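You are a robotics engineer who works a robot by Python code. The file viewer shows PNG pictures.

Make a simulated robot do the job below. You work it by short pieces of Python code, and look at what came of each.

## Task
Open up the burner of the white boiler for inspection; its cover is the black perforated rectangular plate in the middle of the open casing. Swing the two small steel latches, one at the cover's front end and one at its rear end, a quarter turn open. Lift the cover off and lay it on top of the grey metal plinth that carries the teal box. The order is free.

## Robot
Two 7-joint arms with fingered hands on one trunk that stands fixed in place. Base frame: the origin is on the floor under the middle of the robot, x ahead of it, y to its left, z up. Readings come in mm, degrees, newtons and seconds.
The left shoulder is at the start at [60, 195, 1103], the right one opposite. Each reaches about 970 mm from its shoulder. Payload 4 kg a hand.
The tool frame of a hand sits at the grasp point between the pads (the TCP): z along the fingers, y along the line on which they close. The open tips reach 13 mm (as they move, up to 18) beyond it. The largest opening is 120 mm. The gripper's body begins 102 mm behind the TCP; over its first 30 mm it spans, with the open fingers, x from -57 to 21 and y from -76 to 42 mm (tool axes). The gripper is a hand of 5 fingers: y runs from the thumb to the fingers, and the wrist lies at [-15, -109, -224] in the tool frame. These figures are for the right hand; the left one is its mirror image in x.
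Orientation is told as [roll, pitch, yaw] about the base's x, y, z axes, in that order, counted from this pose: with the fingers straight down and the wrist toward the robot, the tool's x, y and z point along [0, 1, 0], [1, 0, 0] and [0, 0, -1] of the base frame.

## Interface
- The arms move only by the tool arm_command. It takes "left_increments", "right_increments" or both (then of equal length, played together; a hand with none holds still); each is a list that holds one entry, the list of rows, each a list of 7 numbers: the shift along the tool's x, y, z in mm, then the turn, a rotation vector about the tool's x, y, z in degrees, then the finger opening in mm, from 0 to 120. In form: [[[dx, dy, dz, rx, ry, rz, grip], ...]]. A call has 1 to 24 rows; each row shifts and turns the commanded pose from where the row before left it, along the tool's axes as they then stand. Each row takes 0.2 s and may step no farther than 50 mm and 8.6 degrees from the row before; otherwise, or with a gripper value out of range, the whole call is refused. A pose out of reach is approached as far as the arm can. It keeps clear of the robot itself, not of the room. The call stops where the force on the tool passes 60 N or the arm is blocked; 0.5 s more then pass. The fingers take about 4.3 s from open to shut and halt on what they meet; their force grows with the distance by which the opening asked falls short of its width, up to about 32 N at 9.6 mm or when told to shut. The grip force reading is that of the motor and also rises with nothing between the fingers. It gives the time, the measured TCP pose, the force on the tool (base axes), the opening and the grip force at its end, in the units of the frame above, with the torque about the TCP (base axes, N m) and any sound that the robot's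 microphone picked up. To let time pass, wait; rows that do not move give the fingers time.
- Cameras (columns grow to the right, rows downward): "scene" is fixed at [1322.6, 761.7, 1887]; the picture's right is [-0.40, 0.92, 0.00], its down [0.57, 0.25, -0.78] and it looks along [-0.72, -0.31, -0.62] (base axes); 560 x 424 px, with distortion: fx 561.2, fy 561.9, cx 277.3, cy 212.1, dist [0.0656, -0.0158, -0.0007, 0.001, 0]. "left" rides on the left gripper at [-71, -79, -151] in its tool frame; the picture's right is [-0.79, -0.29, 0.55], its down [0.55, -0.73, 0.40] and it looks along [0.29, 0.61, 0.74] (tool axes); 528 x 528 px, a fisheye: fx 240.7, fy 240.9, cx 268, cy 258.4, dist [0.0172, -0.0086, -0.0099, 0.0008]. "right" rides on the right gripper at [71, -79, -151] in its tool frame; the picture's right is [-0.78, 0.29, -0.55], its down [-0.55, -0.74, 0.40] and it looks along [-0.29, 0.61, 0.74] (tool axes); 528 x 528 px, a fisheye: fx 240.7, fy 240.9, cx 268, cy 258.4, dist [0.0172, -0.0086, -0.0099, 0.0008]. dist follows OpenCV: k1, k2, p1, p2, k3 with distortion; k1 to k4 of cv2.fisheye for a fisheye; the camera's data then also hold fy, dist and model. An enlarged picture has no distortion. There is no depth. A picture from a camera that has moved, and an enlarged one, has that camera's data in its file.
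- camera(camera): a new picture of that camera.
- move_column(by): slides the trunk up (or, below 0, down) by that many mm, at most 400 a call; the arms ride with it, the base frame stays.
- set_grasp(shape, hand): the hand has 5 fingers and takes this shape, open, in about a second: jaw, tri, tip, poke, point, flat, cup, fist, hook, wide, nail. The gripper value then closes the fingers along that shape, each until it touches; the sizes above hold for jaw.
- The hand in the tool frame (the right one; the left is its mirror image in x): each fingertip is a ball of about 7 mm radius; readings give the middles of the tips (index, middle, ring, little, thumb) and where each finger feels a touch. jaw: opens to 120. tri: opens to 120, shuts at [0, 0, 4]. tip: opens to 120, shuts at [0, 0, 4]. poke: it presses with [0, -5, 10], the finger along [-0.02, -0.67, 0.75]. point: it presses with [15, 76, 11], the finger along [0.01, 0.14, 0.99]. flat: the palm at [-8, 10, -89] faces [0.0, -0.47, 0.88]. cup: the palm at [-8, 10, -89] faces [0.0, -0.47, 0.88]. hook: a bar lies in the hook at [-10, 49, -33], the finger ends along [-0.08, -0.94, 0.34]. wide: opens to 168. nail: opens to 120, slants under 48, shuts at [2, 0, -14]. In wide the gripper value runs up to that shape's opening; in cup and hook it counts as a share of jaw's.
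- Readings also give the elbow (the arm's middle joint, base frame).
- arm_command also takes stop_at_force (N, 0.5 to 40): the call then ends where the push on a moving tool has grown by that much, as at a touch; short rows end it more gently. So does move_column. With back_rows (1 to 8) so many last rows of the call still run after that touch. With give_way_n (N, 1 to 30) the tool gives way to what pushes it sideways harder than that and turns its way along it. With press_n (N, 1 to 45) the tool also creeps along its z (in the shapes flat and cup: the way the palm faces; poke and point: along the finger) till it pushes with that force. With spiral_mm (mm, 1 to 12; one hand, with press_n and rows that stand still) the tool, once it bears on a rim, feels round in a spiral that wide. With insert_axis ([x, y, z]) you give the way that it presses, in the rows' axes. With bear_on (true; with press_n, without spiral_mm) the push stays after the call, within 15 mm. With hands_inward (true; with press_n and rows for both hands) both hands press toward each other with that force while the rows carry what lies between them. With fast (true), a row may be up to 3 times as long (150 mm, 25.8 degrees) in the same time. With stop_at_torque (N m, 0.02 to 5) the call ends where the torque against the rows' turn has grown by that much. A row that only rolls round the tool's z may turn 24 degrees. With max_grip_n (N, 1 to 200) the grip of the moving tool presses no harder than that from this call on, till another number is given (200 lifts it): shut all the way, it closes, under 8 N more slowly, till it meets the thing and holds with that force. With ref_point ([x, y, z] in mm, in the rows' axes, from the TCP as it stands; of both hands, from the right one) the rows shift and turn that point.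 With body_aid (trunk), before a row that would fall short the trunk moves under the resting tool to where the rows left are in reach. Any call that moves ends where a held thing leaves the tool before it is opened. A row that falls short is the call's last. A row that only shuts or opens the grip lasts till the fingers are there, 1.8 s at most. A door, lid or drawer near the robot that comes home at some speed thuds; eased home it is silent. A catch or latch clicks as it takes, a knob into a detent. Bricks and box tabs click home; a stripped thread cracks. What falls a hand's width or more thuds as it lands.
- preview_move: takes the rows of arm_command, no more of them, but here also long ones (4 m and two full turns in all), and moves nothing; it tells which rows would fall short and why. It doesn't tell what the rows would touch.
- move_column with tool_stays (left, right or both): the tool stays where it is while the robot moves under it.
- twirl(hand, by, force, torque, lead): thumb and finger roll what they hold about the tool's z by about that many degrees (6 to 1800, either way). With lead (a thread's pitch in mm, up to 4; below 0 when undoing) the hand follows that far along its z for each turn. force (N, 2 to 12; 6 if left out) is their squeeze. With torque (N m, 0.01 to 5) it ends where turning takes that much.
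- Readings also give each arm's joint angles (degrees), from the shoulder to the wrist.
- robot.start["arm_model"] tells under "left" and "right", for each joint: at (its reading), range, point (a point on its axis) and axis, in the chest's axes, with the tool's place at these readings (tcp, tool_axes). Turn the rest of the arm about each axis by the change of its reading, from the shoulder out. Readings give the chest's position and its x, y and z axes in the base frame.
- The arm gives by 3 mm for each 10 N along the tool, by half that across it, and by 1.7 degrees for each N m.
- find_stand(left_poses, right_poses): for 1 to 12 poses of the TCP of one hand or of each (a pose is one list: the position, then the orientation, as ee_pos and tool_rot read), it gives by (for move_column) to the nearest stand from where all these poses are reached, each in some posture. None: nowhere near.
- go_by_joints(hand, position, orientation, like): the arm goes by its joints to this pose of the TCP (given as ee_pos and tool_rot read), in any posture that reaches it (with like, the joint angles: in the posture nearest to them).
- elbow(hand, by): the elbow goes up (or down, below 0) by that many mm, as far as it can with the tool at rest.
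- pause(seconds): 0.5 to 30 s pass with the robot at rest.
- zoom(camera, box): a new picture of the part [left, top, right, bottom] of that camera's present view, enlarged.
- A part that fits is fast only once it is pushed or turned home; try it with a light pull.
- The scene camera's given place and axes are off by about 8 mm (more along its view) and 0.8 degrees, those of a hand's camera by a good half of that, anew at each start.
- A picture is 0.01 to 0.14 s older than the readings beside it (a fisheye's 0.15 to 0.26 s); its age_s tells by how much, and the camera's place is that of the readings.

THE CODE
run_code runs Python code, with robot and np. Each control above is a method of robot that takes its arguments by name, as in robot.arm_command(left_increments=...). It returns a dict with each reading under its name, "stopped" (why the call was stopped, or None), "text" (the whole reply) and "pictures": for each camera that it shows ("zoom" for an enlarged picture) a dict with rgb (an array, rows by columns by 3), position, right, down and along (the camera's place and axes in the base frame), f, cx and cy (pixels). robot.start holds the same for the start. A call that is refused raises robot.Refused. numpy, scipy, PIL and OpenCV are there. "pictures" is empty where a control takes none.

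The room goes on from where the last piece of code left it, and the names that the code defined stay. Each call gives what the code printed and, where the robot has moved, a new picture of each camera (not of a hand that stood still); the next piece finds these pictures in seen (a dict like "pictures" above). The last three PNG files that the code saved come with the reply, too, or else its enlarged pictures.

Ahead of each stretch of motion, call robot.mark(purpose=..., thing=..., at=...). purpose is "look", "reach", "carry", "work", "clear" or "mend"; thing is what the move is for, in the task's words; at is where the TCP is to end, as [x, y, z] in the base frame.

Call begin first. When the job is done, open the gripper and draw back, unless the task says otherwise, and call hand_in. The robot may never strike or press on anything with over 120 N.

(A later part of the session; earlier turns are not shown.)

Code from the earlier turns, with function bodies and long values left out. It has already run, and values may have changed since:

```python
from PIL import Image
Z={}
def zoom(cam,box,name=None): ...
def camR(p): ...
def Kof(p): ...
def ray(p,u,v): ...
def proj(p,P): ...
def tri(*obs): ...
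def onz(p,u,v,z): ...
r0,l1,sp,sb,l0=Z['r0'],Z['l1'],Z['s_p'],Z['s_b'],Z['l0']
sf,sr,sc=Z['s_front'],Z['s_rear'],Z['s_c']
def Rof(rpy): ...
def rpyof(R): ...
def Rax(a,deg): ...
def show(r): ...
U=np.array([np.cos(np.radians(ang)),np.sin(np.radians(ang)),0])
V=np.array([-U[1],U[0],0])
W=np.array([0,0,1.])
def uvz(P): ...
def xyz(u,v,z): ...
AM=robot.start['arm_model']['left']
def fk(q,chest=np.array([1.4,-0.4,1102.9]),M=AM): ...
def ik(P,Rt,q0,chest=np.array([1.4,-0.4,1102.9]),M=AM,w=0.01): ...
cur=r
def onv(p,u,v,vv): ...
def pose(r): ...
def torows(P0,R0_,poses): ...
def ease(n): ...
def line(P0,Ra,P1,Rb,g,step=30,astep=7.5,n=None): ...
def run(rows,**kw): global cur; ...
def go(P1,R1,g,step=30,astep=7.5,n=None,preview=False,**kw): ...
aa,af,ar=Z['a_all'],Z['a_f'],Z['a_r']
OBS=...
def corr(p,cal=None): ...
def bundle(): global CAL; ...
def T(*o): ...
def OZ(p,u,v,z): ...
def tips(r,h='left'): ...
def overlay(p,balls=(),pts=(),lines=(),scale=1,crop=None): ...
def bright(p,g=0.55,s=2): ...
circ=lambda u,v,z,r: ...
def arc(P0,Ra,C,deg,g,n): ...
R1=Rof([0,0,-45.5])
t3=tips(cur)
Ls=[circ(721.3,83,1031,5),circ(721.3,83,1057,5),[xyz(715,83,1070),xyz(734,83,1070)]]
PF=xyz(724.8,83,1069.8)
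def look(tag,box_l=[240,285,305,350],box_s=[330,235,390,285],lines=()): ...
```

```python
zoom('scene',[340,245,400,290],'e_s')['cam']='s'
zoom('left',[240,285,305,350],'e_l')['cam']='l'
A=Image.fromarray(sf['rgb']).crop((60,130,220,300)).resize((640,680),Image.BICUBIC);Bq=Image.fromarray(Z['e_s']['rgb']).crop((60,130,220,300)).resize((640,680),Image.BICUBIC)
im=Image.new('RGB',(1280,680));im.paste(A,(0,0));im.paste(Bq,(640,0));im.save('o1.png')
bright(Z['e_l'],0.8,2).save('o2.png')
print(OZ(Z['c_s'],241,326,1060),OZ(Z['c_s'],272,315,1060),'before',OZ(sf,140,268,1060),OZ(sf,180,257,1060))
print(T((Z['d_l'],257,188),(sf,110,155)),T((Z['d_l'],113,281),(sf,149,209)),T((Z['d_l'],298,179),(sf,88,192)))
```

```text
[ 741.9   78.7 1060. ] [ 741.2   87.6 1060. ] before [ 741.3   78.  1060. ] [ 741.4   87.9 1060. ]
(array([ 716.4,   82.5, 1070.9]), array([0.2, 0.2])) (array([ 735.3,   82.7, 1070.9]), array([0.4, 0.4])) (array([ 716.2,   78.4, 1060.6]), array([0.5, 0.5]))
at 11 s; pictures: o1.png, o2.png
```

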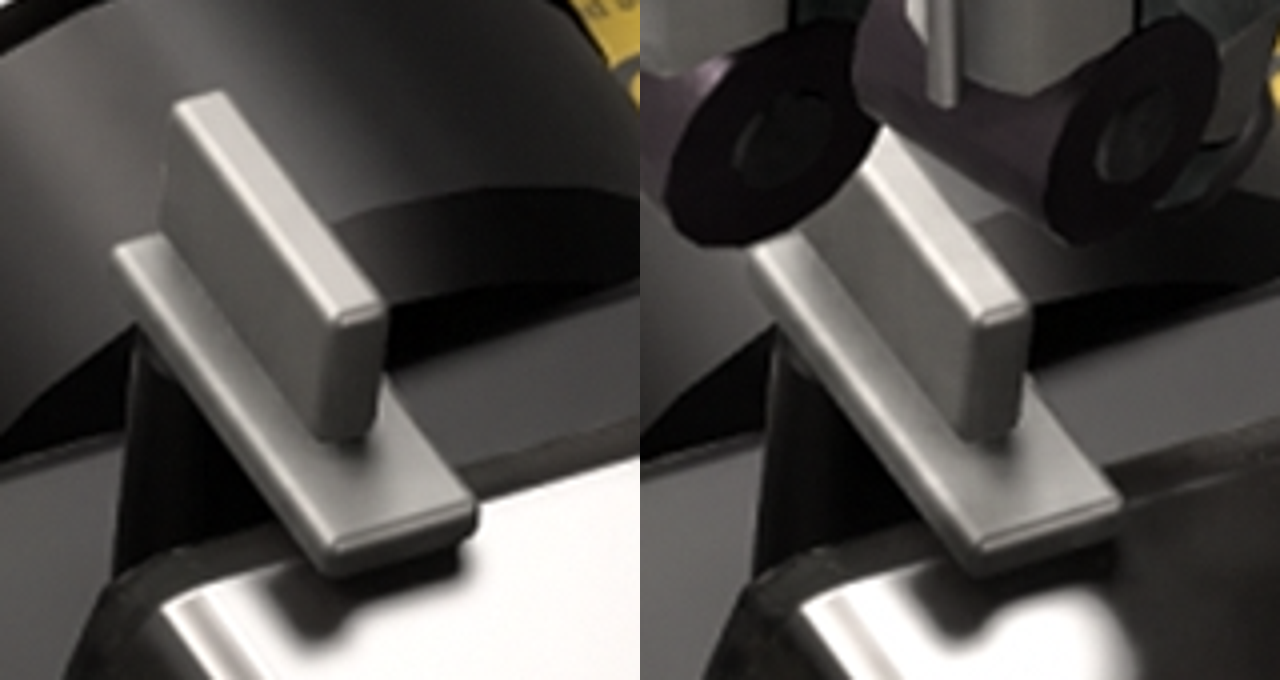

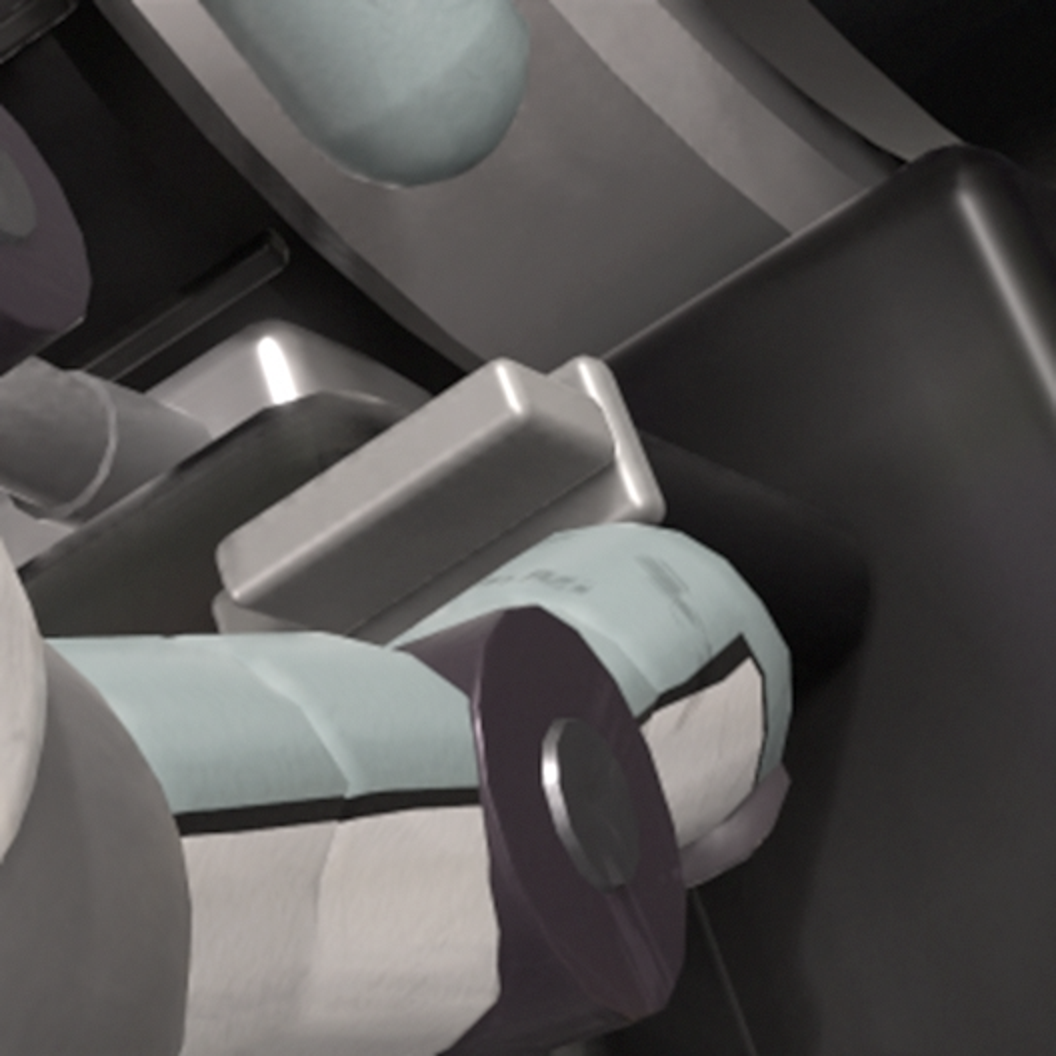

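```python
PF=xyz(730.3,82.7,1070.7); CF=xyz(722.3,82.7,1070.7)
robot.mark(purpose='reach',thing='front latch',at=PF.tolist())
go(PF,R1,4,n=4,stop_at_force=8)
print(uvz(tips(cur))[[0,4]])
look('f',lines=Ls)
```

```text
t 12.2 stopped None
  left_ee_pos [460.8, 567.4, 1071.1]
  left_tool_rot [-0.2, -0.3, -45.6]
  left_wrist_force [-1.9, -3.5, -0.5]
  left_wrist_torque [0.0, 0.0, -0.03]
  left_grip_width 3.9
  left_finger_force 3.4
  left_shape tip
  left_fingertips [[-0.6, 7.9, 4.1], [7.5, -7.3, -63.1], [24.0, -9.2, -73.0], [36.6, -8.4, -79.7], [-1.0, -7.5, 3.6]]
  left_touch [[-1.3, 1.6, 3.8], None, None, None, [-0.4, -2.0, 3.3]]
  left_joint angles [11.9, 23.3, -43.4, 69.7, 40.6, 83.7, -103.2]
  left_elbow [217.5, 358.5, 1378.3]
  chest position [2.1, 1.0, 1102.0]
  uvz [ 726.4   81.7 1071.1]
   ["left joints allow a turn about the tool's z of: [50.0, -230.0]"]
[[ 725.7   73.8 1067. ]
 [ 725.4   89.2 1067.5]]
at 12 s; pictures: scene, left, o1.png, o2.png
```

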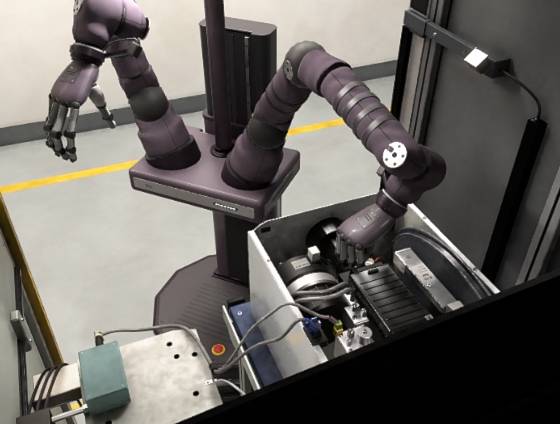

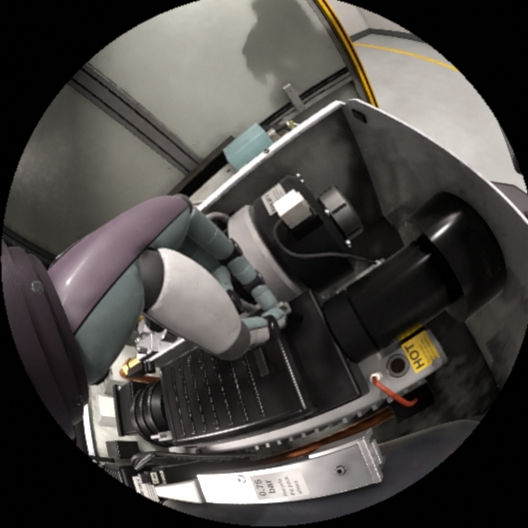

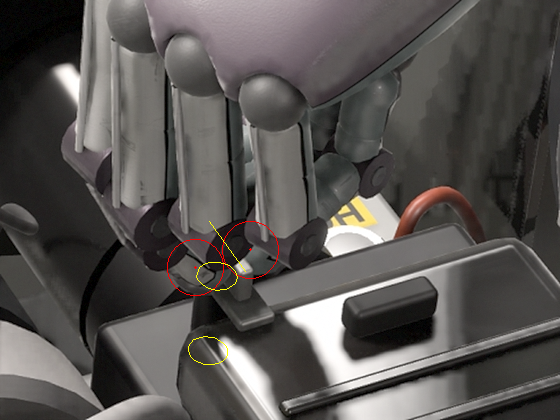

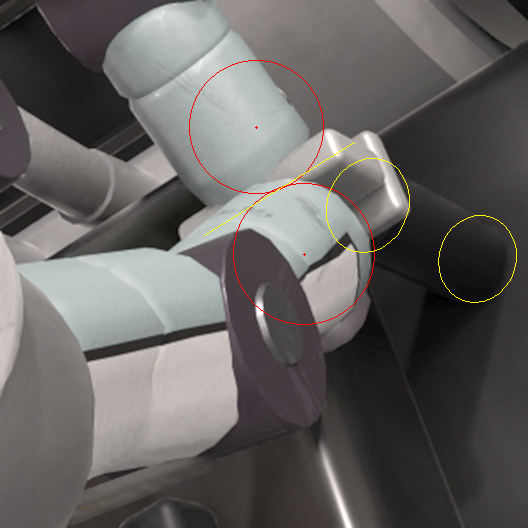

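```python
robot.mark(purpose='work',thing='front latch',at=xyz(722.3,87.5,1071).tolist())
Pc=xyz(729.3,82.7,1070.7)
ps=arc(xyz(727.8,82.7,1070.7),R1,CF,30,4,5)
run(torows(Pc,R1,ps),stop_at_torque=0.2)
Pc,Rc,_=ps[-1]
print(uvz(tips(cur))[[0,4]],uvz(Pc))
look('g',lines=Ls)
```

```text
t 13.8 stopped None
  left_ee_pos [458.9, 569.1, 1071.7]
  left_tool_rot [-0.1, 0.0, -15.8]
  left_wrist_force [2.2, -2.3, 1.5]
  left_wrist_torque [-0.02, -0.01, 0.01]
  left_grip_width 3.9
  left_finger_force 1.2
  left_shape tip
  left_fingertips [[-0.3, 10.9, 5.0], [8.2, -6.0, -60.3], [24.8, -9.2, -70.1], [37.6, -10.2, -77.0], [0.2, -9.3, 3.6]]
  left_touch [[2.0, 5.6, 7.4], None, None, None, None]
  left_joint angles [-4.1, 13.5, -53.8, 85.5, 36.1, 58.8, -79.5]
  left_elbow [168.0, 332.2, 1411.5]
  chest position [2.5, 0.9, 1102.5]
  uvz [ 726.2   84.3 1071.7]
   ["left joints allow a turn about the tool's z of: [80.0, -200.0]"]
[[ 731.3   74.6 1066.7]
 [ 721.8   92.4 1068.1]] [ 727.1   85.5 1070.7]
at 14 s; pictures: scene, left, o1.png, o2.png
```

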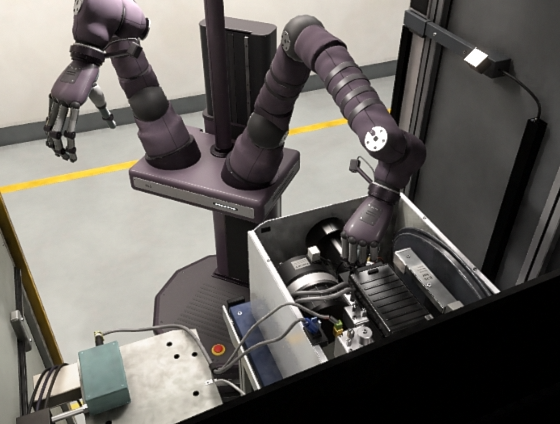

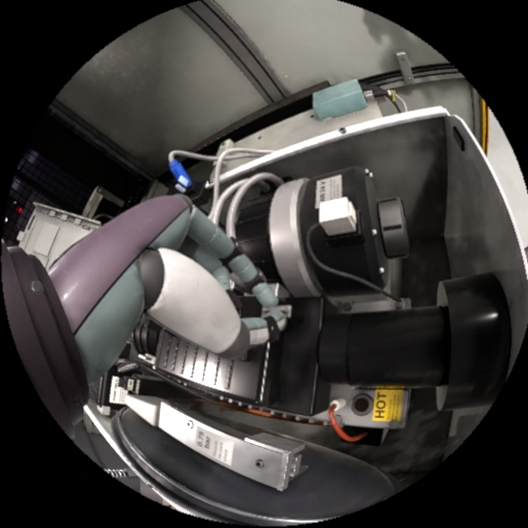

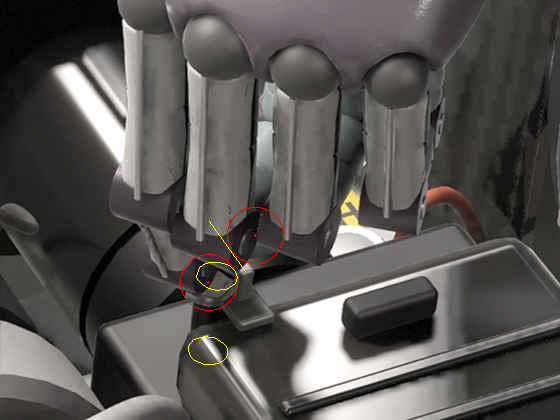

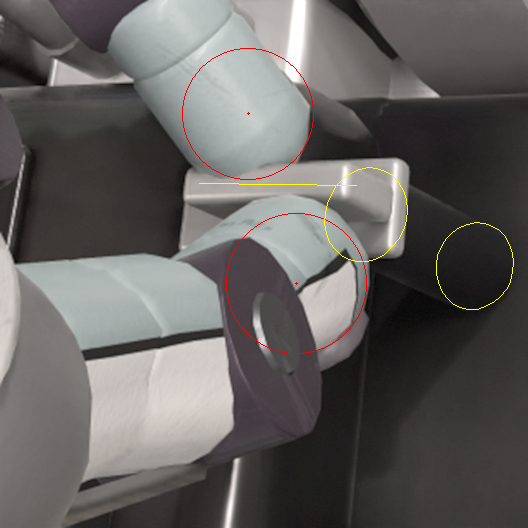

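```python
robot.mark(purpose='work',thing='front latch',at=(Pc+5*V).tolist())
def shift(d,n,g,**kw):
    _,Ra=pose(cur); v=Ra.T@np.array(d,float)/n
    return run([[*map(float,v),0,0,0,g]]*n,**kw)
shift(5*V,5,4,stop_at_force=6)
print(uvz(tips(cur))[[0,4]],uvz(cur['left_wrist_force']))
look('h',lines=Ls)
```

```text
t 15.4 stopped stopped in row 4 (left hand): the held thing left the tool; the commanded pose is now the measured one
  left_ee_pos [458.1, 570.6, 1072.0]
  left_tool_rot [-0.2, -0.2, -15.5]
  left_wrist_force [2.9, -3.3, -0.5]
  left_wrist_torque [-0.01, -0.01, 0.01]
  left_grip_width 4.9
  left_finger_force 0.0
  left_shape tip
  left_fingertips [[-0.3, 10.9, 5.0], [7.3, -7.3, -56.6], [24.3, -10.2, -66.3], [37.0, -10.6, -72.6], [0.0, -10.4, 2.9]]
  left_touch [[0.6, 5.0, 5.6], None, None, None, None]
  left_joint angles [-3.5, 13.6, -53.6, 85.2, 36.4, 59.3, -79.7]
  left_elbow [166.8, 334.8, 1411.5]
  chest position [2.6, 1.0, 1102.5]
  uvz [ 726.7   85.9 1072. ]
   ["left joints allow a turn about the tool's z of: [80.0, -210.0]", 'stopped in row 4 (left hand): the held thing left the tool; the commanded pose is now the measured one']
[[ 731.9   76.3 1067. ]
 [ 721.5   94.9 1069.1]] [-0.2 -4.4 -0.5]
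at 16 s; pictures: scene, o1.png, o2.png
```

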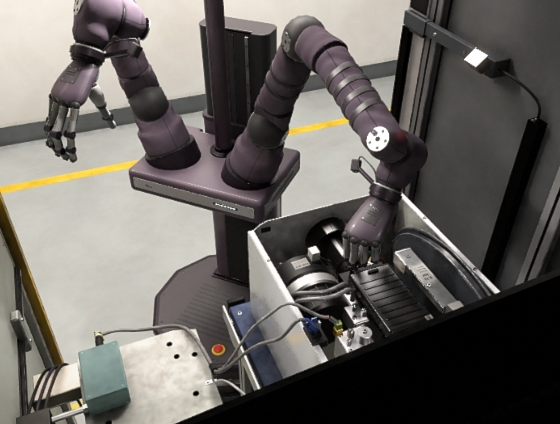

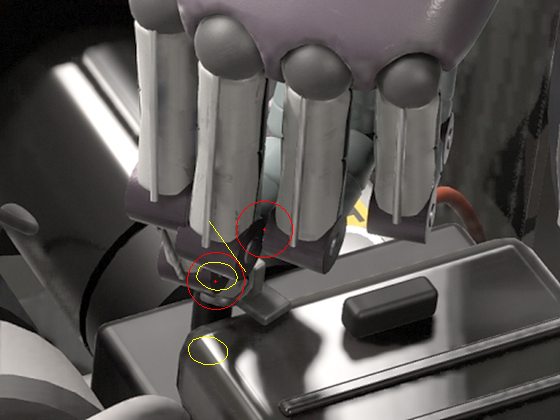

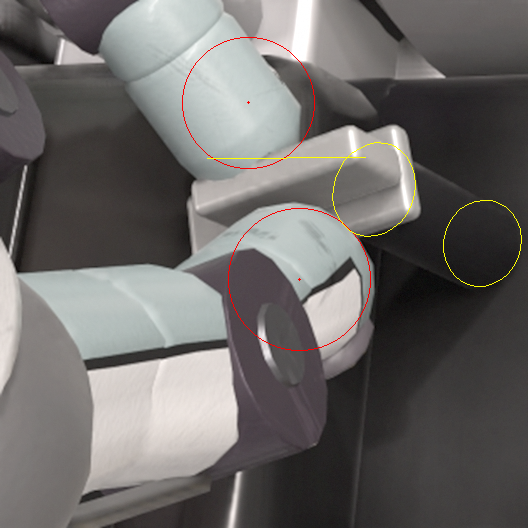

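```python
a1,a2=OZ(Z['h_l'],354,140,1070.5),OZ(Z['h_l'],195,198,1070.5); print(a1,a2,np.degrees(np.arctan2(*(a2-a1)[[1,0]])))
g1,g2=OZ(Z['g_l'],346,180,1070.5),OZ(Z['g_l'],185,186,1070.5); print(g1,g2,np.degrees(np.arctan2(*(g2-g1)[[1,0]])))
P0,Ra=pose(cur); Rs=Rof([0,0,-15.5])
ps=arc(xyz(726.8,86.8,1071),Rs,CF,72,5,10)
robot.mark(purpose='work',thing='front latch',at=ps[-1][0].tolist())
run(torows(P0,Ra,ps),stop_at_force=9)
print(uvz(tips(cur))[[0,4]],uvz(cur['left_wrist_force']),uvz(ps[-1][0]))
look('i',lines=Ls+[[xyz(722.3,76.3,1070.5),xyz(722.3,95.3,1070.5)]])
```

```text
[ 716.2   81.3 1070.5] [ 734.5   87.3 1070.5] 18.11991174324845
[ 716.    82.6 1070.5] [ 735.4   83.4 1070.5] 2.1744363595421303
t 18.2 stopped None
  left_ee_pos [451.0, 568.0, 1071.0]
  left_tool_rot [0.1, -0.1, 56.5]
  left_wrist_force [1.2, 1.3, 0.0]
  left_wrist_torque [-0.02, 0.03, -0.01]
  left_grip_width 5.5
  left_finger_force 0.0
  left_shape tip
  left_fingertips [[-0.2, 9.0, 5.0], [7.3, -7.3, -56.6], [24.3, -10.2, -66.3], [37.0, -10.6, -72.6], [0.0, -10.5, 2.5]]
  left_touch [[1.0, 4.1, 4.8], None, None, None, None]
  left_joint angles [-45.4, 37.5, -98.1, 104.9, 27.4, 28.6, -1.2]
  left_elbow [234.7, 175.5, 1410.1]
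  chest position [2.6, 0.9, 1101.9]
  uvz [ 719.8   89.  1071. ]
   ["left joints allow a turn about the tool's z of: [160.0, -130.0]", 'heard: click']
[[ 728.6   90.7 1066. ]
 [ 709.5   86.8 1068.5]] [1.8 0.1 0. ] [ 719.8   88.2 1071. ]
at 18 s; pictures: scene, left, o1.png, o2.png
```

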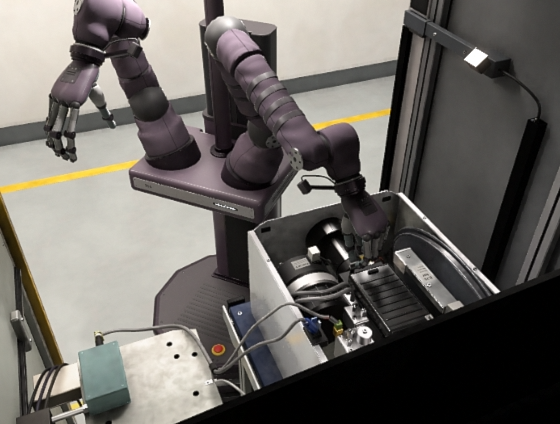

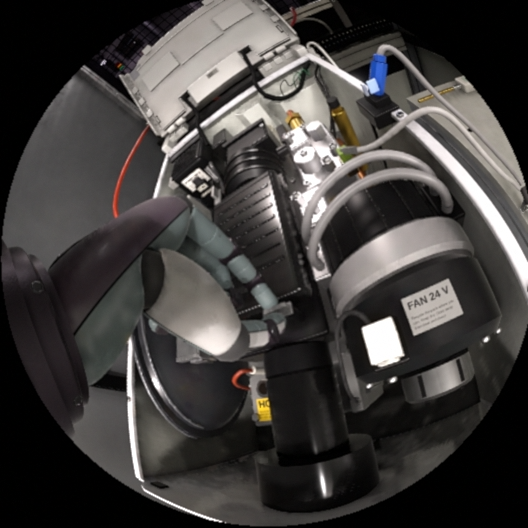

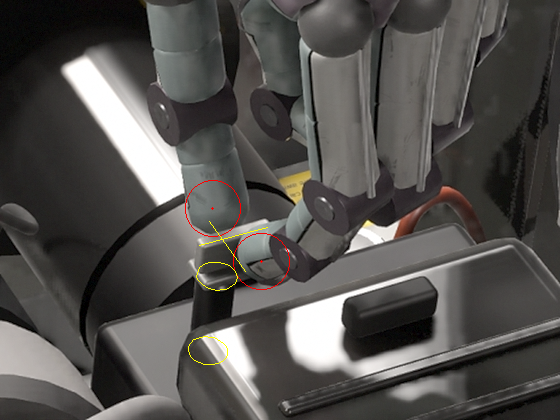

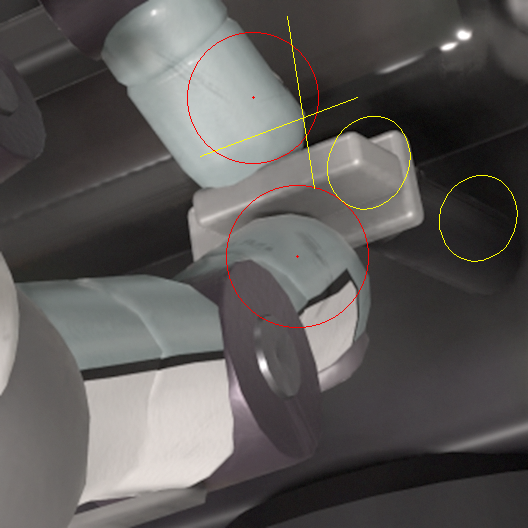

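```python
a1,a2=OZ(Z['i_l'],355,144,1070.5),OZ(Z['i_l'],197,207,1070.5); print(a1,a2,np.degrees(np.arctan2(*(a2-a1)[[1,0]])))
print(T((Z['i_l'],355,144),(Z['i_s'],200,240)),T((Z['i_l'],197,207),(Z['i_s'],266,222)))
zoom('left',[205,100,385,280],'j_l')['cam']='l'
zoom('left',[100,0,420,220],'j_l2')['cam']='l'
zoom('scene',[300,265,420,355],'j_s')['cam']='s'
bright(Z['j_l'],0.75,2).save('o1.png');bright(Z['j_s'],0.75,2).save('o2.png');bright(Z['j_l2'],0.75,2).save('o3.png')
```

```text
[ 717.8   77.5 1070.5] [ 717.2   96.5 1070.5] 91.81667983289142
(array([ 718.7,   78.5, 1068.6]), array([0., 0.])) (array([ 718.2,   97.6, 1068.1]), array([0.3, 0.3]))
at 18 s; pictures: o1.png, o2.png, o3.png
```

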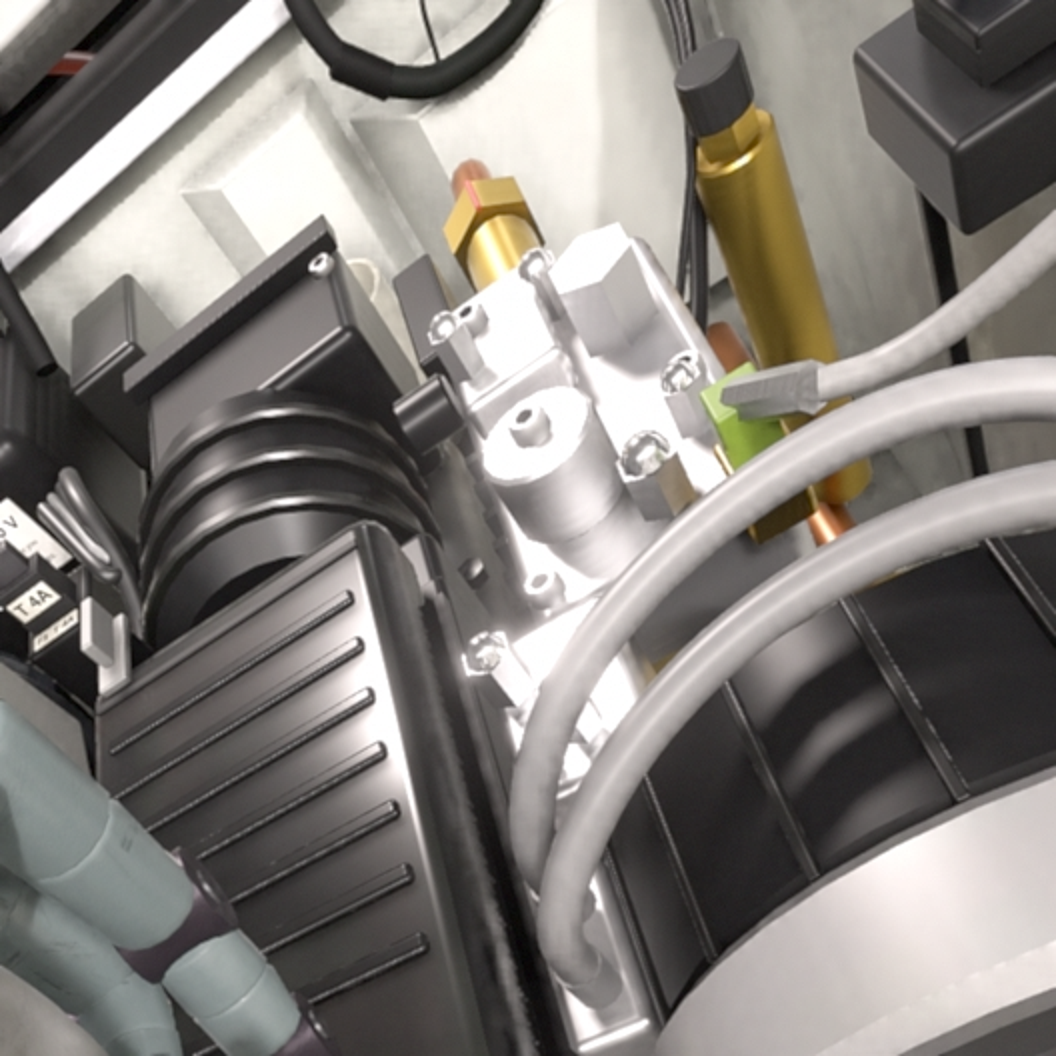

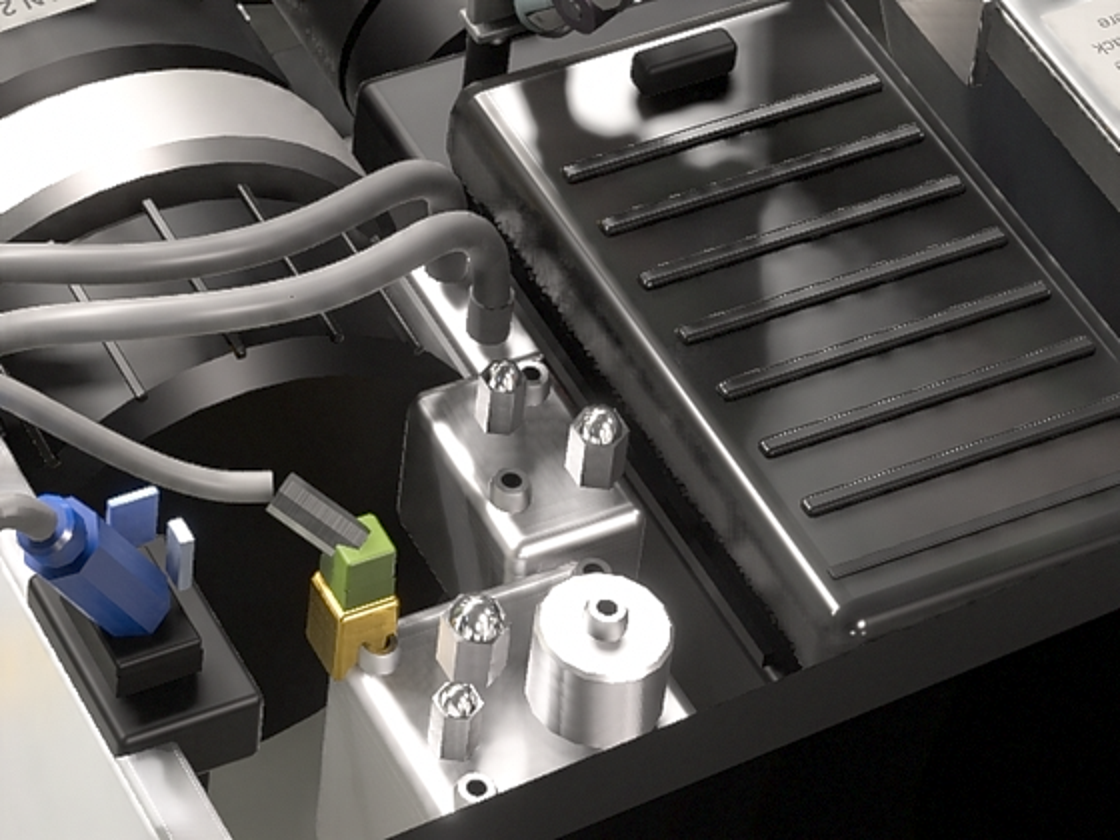

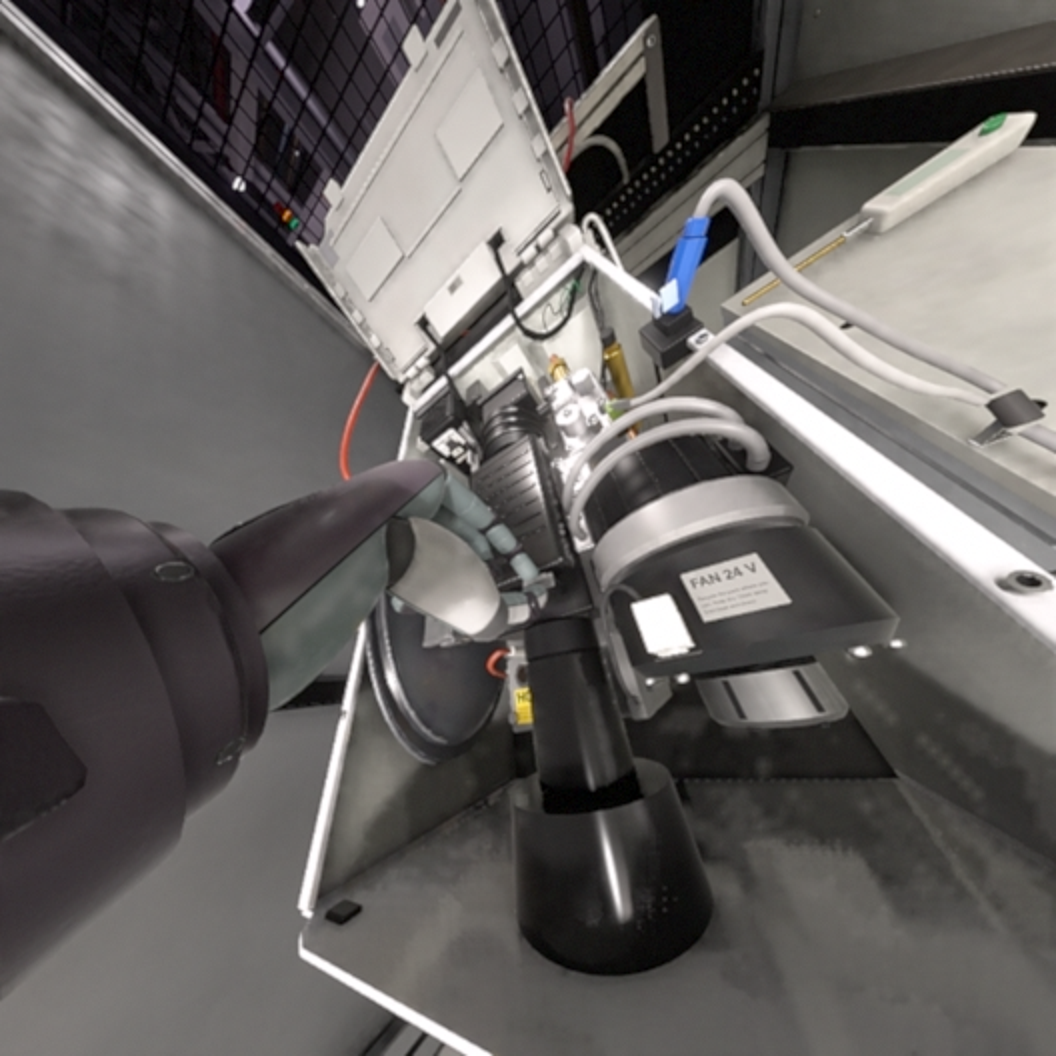

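```python
jl,js,jl2=Z['j_l'],Z['j_s'],Z['j_l2']
H=lambda p,u,v:(p,(u+.5)/2-.5,(v+.5)/2-.5)
OBS['finF_out'].append((Z['d_l'],257,188))
OBS['finF_in']=[(Z['d_l'],113,281),(sf,149,209)]
OBS['finFo_out']=[(Z['i_l'],355,144),(Z['i_s'],200,240)]
OBS['finFo_in']=[(Z['i_l'],197,207),(Z['i_s'],266,222)]
OBS['rib7R'].append(H(jl,350,595))
OBS['finR_in'].append(H(jl,87,651))
OBS['finR_out']=[H(jl,86,600),(ar,263,249)]
OBS['cyl']=[H(jl,526,417),H(js,607,606)]
OBS['nut1']=[H(jl,485,652),H(js,598,425)]
OBS['nut2']=[H(jl,646,452),H(js,476,617)]
OBS['clip'].append(H(jl2,1015,408)); OBS['green'].append(H(jl2,992,124)); OBS['screwR'].append(H(jl2,1027,580))
bundle()
for n,o in OBS.items(): print(n,*T(*o))
print('hose1 foot',T(H(jl,597,985),H(js,447,262)))
print('hose2 foot',T(H(jl,575,905),H(js,491,325)))
print('blue top',T(H(jl2,698,222),H(js,45,520)))
print('cover RR top',T(H(jl,362,527),H(js,840,608)))
print('cable top',T(H(jl2,725,187),(sb,143,274)))
print('flap hinge',OZ(*H(jl2,587,252),1083),OZ(*H(jl2,412,410),1083))
print('flap top',T(H(jl2,300,245),(seen['left']|{'cam':'l'},120,78)))
# reach
def wristdist(P,R): return np.linalg.norm(P+R@np.array([15,-109,-224])-np.array([60.7,193.5,1103.4]))
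q=np.array(AM['at']); 
for j4 in (2,10,20,30,40): q[3]=j4; pts=fk(q)[2]; print(j4,np.linalg.norm(pts[5]-pts[1]))
for u,v,yaw in [(830,-350,-10),(845,-360,-10),(850,-360,10),(840,-365,44.5),(820,-360,44.5),(830,-360,25),(800,-340,-30),(780,-340,-45.5)]:
    P=xyz(u,v,915); print(u,v,yaw,round(wristdist(P,Rof([0,0,yaw]))),robot.find_stand(left_poses=[P.tolist()+[0,0,yaw]])['text'])
```

```text
27.68686505651241 {'s': [-0.36, -6.81, 15.77, 0.1, 0.19, -0.15], 'l': [1.74, 1.72, -5.01, 0.11, 0.06, -0.01], 'r': [0.26, -2.15, -0.34, 0.24, 0.05, 0.29]}
holeA [ 646.9 -310.   898.2] [0.3 1.  1.1]
holeB [ 684.8 -303.2  898.8] [1.  1.3 0.7]
holeC [ 693.6 -265.8  898.6] [0.2 0.2]
holeD [ 787.4 -287.1  899.6] [0.7 0.8 0.3]
holeE [ 954.4 -284.7  902.9] [0.7 0.7]
holeF [ 959.4 -455.8  900.7] [0.3 0.3]
clip [ 770.9 -243.4  943.3] [0.6 2.2 0.6 1.8]
green [1093.4 -473.   927.8] [1.  2.7 2.5]
slotR [ 549.7  -49.3 1067.7] [0.9 0.9]
screwR [ 659.5  -83.  1083.7] [1.6 0.6 0.2 1.7]
slotL [ 546.2  265.2 1069.2] [1.1 1.1]
screwL [ 655.7  297.7 1083.2] [1.1 1.1]
screwL2 [ 835.7  296.3 1083.5] [0.8 0.8]
barscrew [ 726.5  216.2 1051.7] [1.3 0.8 0.6]
barscrew2 [ 816.5  208.1 1053. ] [0.2 0.2]
bluescrew [ 545.  -118.5  812.3] [0.2 0.2]
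finF_out [ 714.9   82.8 1070. ] [0.1 1.  0.4 1.1]
bladeF_c [ 714.4   78.5 1059.4] [0.  0.4 0.4]
rib1L [ 767.4  155.3 1058.6] [0.1 0.1]
rib7L [ 869.8  156.  1060.2] [0.3 0.3]
rib6L [ 852.9  155.8 1060.2] [0.2 0.2]
rib5L [ 835.8  155.5 1059.8] [0.2 0.2]
rib7R [ 869.6   77.6 1059.5] [0.4 1.3 1.4]
finR_in [ 896.7  154.3 1070.6] [0.7 2.2 2.3]
bladeR_c [ 890.8  148.1 1061.3] [0.2 0.2]
finF_in [ 734.7   82.7 1070.8] [0.3 0.3]
finFo_out [ 718.8   77.8 1069. ] [0.4 0.4]
finFo_in [ 718.2   96.9 1068.5] [0.1 0.1]
finR_out [ 913.7  153.7 1072.8] [1.2 1.2]
cyl [ 882.7   24.6 1064.1] [0. 0.]
nut1 [ 832.4   50.7 1054.5] [0.2 0.2]
nut2 [ 866.5    5.  1051.1] [0. 0.]
hose1 foot (array([ 759.3,   54.2, 1029.7]), array([0.4, 0.4]))
hose2 foot (array([ 779.4,   54.5, 1029.4]), array([0.7, 0.7]))
blue top (array([ 874.3,  -95.8, 1130.7]), array([0.1, 0.1]))
cover RR top (array([ 893.8,   72.7, 1055.6]), array([0.5, 0.5]))
cable top (array([ 873.2, -107.7, 1136.9]), array([1.3, 1.3]))
flap hinge [1135.3  -74.1 1083. ] [1141.4  302.1 1083. ]
flap top (array([ 650.6,    0.7, 1222.9]), array([0., 0.]))
2 710.3290049720138
10 714.002261412516
20 713.740131508505
30 708.0888697502049
40 697.0925254306819
830 -350 -10 695 by: None
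845 -360 -10 713 by: None
850 -360 10 703 by: None
840 -365 44.5 710 by: None
820 -360 44.5 692 by: None
830 -360 25 687 by: 0.0
800 -340 -30 690 by: None
780 -340 -45.5 698 by: None
at 18 s; pictures: scene
```

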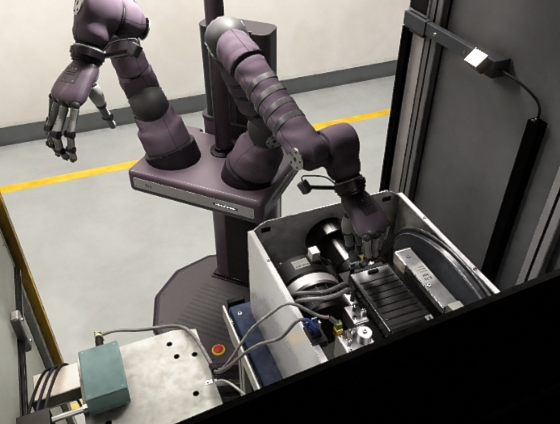

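```python
print('fuse label',T(H(jl,52,629),(ar,232,505)))
P0,Ra=pose(cur)
robot.mark(purpose='clear',thing='front latch',at=(P0+55*W).tolist())
run([[0,0,-2,0,0,0,16],[0,0,-3,0,0,0,16]])
cur=robot.move_column(by=50); show(cur); print(cur['trunk travel left (down, up)'])
CR=xyz(911.5,153.3,1071.5)
THUMB=np.array([0,-15.7,4.0])
def rear_pose(th,yaw,lat,rad=10.0,z=1067.3):
    # thumb centre beside the fin, latch turned by th
    d=Rax(W,th)@(-U); n=Rax(W,th)@V
    c=CR+rad*d+lat*n; c[2]=z; R=Rof([0,0,yaw])
    return c-R@THUMB,R
P,R=rear_pose(0,52,13)
print(uvz(P))
robot.mark(purpose='reach',thing='rear latch',at=P.tolist())
go(P+22*W,R,16,preview=True)
go(P+22*W,R,16,step=30)
print(uvz(tips(cur))[[0,4]])
LR=[circ(911.5,153.3,1058,5),[xyz(898,153.3,1071),xyz(917,153.3,1071)]]
look('k',box_l=[230,270,330,370],box_s=[335,235,455,335],lines=LR)
```

```text
fuse label (array([ 977.1,  208.6, 1035.4]), array([1.9, 1.9]))
t 19.0 stopped None
  left_ee_pos [448.6, 568.8, 1076.2]
  left_tool_rot [0.2, 0.0, 56.5]
  left_wrist_force [0.4, 0.4, 0.6]
  left_wrist_torque [0.05, -0.01, 0.0]
  left_grip_width 17.4
  left_finger_force 0.1
  left_shape tip
  left_fingertips [[-0.3, 14.7, 4.0], [7.3, -7.3, -56.6], [24.3, -10.2, -66.3], [37.0, -10.6, -72.6], [-0.6, -16.4, 4.6]]
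  left_joint angles [-45.9, 37.5, -98.9, 104.7, 27.1, 29.4, -1.2]
  left_elbow [233.6, 172.8, 1410.6]
  chest position [2.4, 0.7, 1101.9]
  uvz [ 718.6   91.3 1076.2]
   ["left joints allow a turn about the tool's z of: [160.0, -130.0]"]
t 20.2 stopped None
  left_ee_pos [450.6, 568.8, 1125.1]
  left_tool_rot [0.2, -0.1, 56.4]
  left_wrist_force [0.0, -0.8, -0.3]
  left_wrist_torque [0.0, -0.02, 0.01]
  left_grip_width 17.2
  left_finger_force 0.1
  left_shape tip
  left_fingertips [[-0.3, 14.7, 4.0], [7.3, -7.3, -56.6], [24.3, -10.2, -66.3], [37.0, -10.6, -72.6], [-0.6, -16.4, 4.6]]
  left_joint angles [-46.0, 37.3, -98.6, 104.8, 26.4, 29.0, -0.6]
  left_elbow [232.3, 178.5, 1459.8]
  chest position [1.9, 0.7, 1153.4]
[-575.0, 15.0]
[ 917.1  168.3 1071.3]
9 every row is in reach
left fingertips at the last pose, as now bent (base frame): [[545.0, 774.0, 1090.0], [525.0, 762.0, 1150.0], [511.0, 769.0, 1160.0], [500.0, 776.0, 1167.0], [526.0, 750.0, 1090.0]]
t 22.5 stopped None
  left_ee_pos [537.2, 760.8, 1093.9]
  left_tool_rot [0.0, 0.2, 51.8]
  left_wrist_force [1.0, 0.2, -0.6]
  left_wrist_torque [0.0, 0.04, -0.01]
  left_grip_width 17.2
  left_finger_force 0.1
  left_shape tip
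  left_fingertips [[-0.3, 14.7, 4.0], [7.3, -7.3, -56.6], [24.3, -10.2, -66.3], [37.0, -10.6, -72.6], [-0.6, -16.4, 4.6]]
  left_joint angles [13.9, 42.2, -54.9, 54.9, 26.0, 42.8, -5.9]
  left_elbow [298.6, 362.2, 1357.1]
  chest position [2.0, 1.7, 1153.0]
  uvz [ 916.4  166.1 1093.9]
   ["left joints allow a turn about the tool's z of: [50.0, -60.0]"]
[[ 931.   167.7 1089.8]
 [ 900.2  163.4 1089.4]]
at 22 s; pictures: scene, right, left, o1.png, o2.png
```

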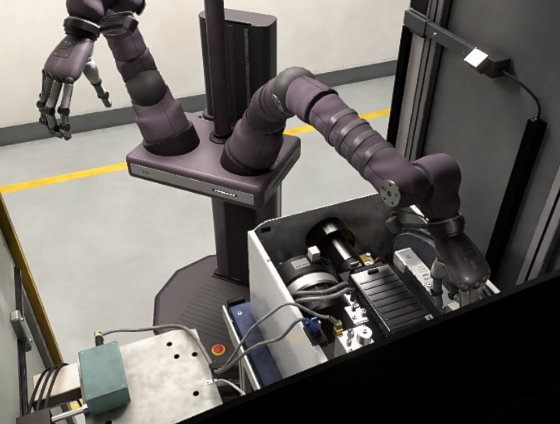

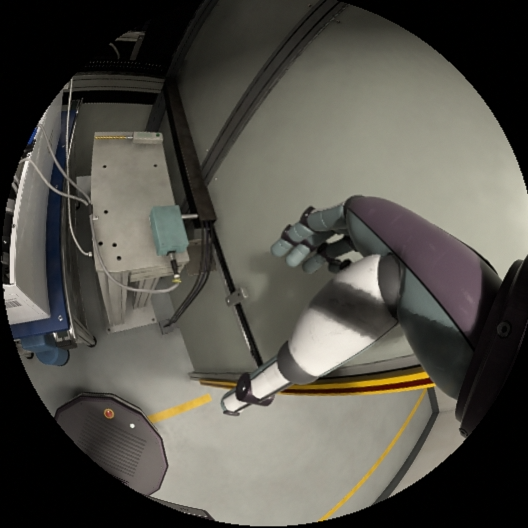

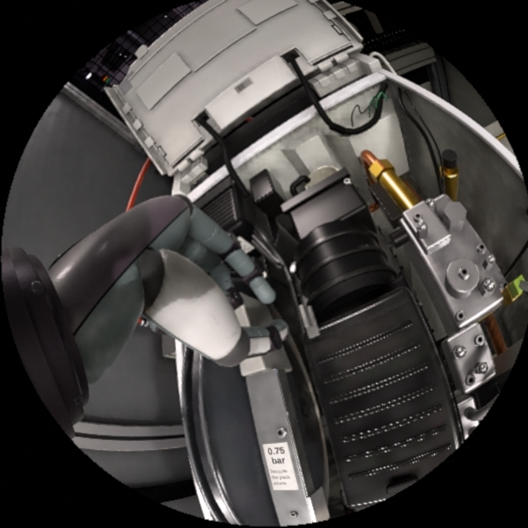

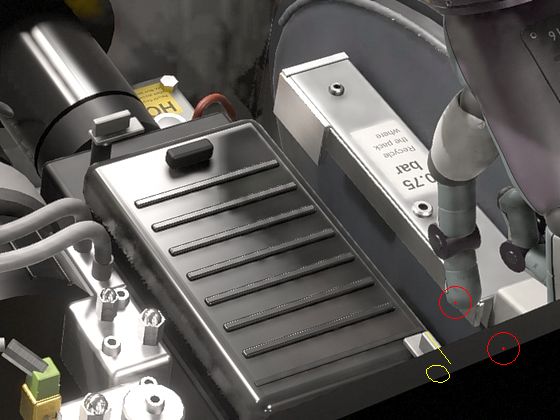

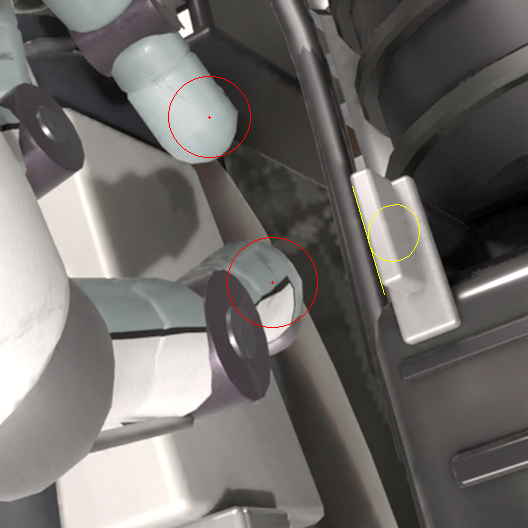

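```python
kl,ks=Z['k_l'],Z['k_s']
print(kl['position'],pose(cur)[0]+pose(cur)[1]@np.array([-71,-79,-151]))
print('fin in',T((kl,391,279),(sr,418,181)),'blade c',T((kl,459,326),(sr,369,196)))
zz=T((kl,391,279),(sr,418,181))[0][2]
print('fin out',OZ(kl,361,172,zz))
print('thumb',T((kl,261,283),(ks,463,301)))
zoom('left',[380,290,500,450],'k_side')['cam']='l'
zoom('left',[260,280,470,515],'k_cov')['cam']='l'
zoom('right',[60,110,230,300],'r1')['cam']='r'
bright(Z['k_side'],0.7,2).save('o1.png');bright(Z['k_cov'],0.7,2).save('o2.png');bright(Z['r1'],1,2).save('o3.png')
```

```text
[ 543.1  656.2 1245.5] [ 544.5  655.2 1245.2]
fin in (array([ 899.3,  151.1, 1073.4]), array([0.6, 0.6])) blade c (array([ 891.7,  146.3, 1062.7]), array([0.7, 0.7]))
fin out [ 917.9  150.2 1073.4]
thumb (array([ 901. ,  166.1, 1089.6]), array([0.7, 0.7]))
at 22 s; pictures: o1.png, o2.png, o3.png
```

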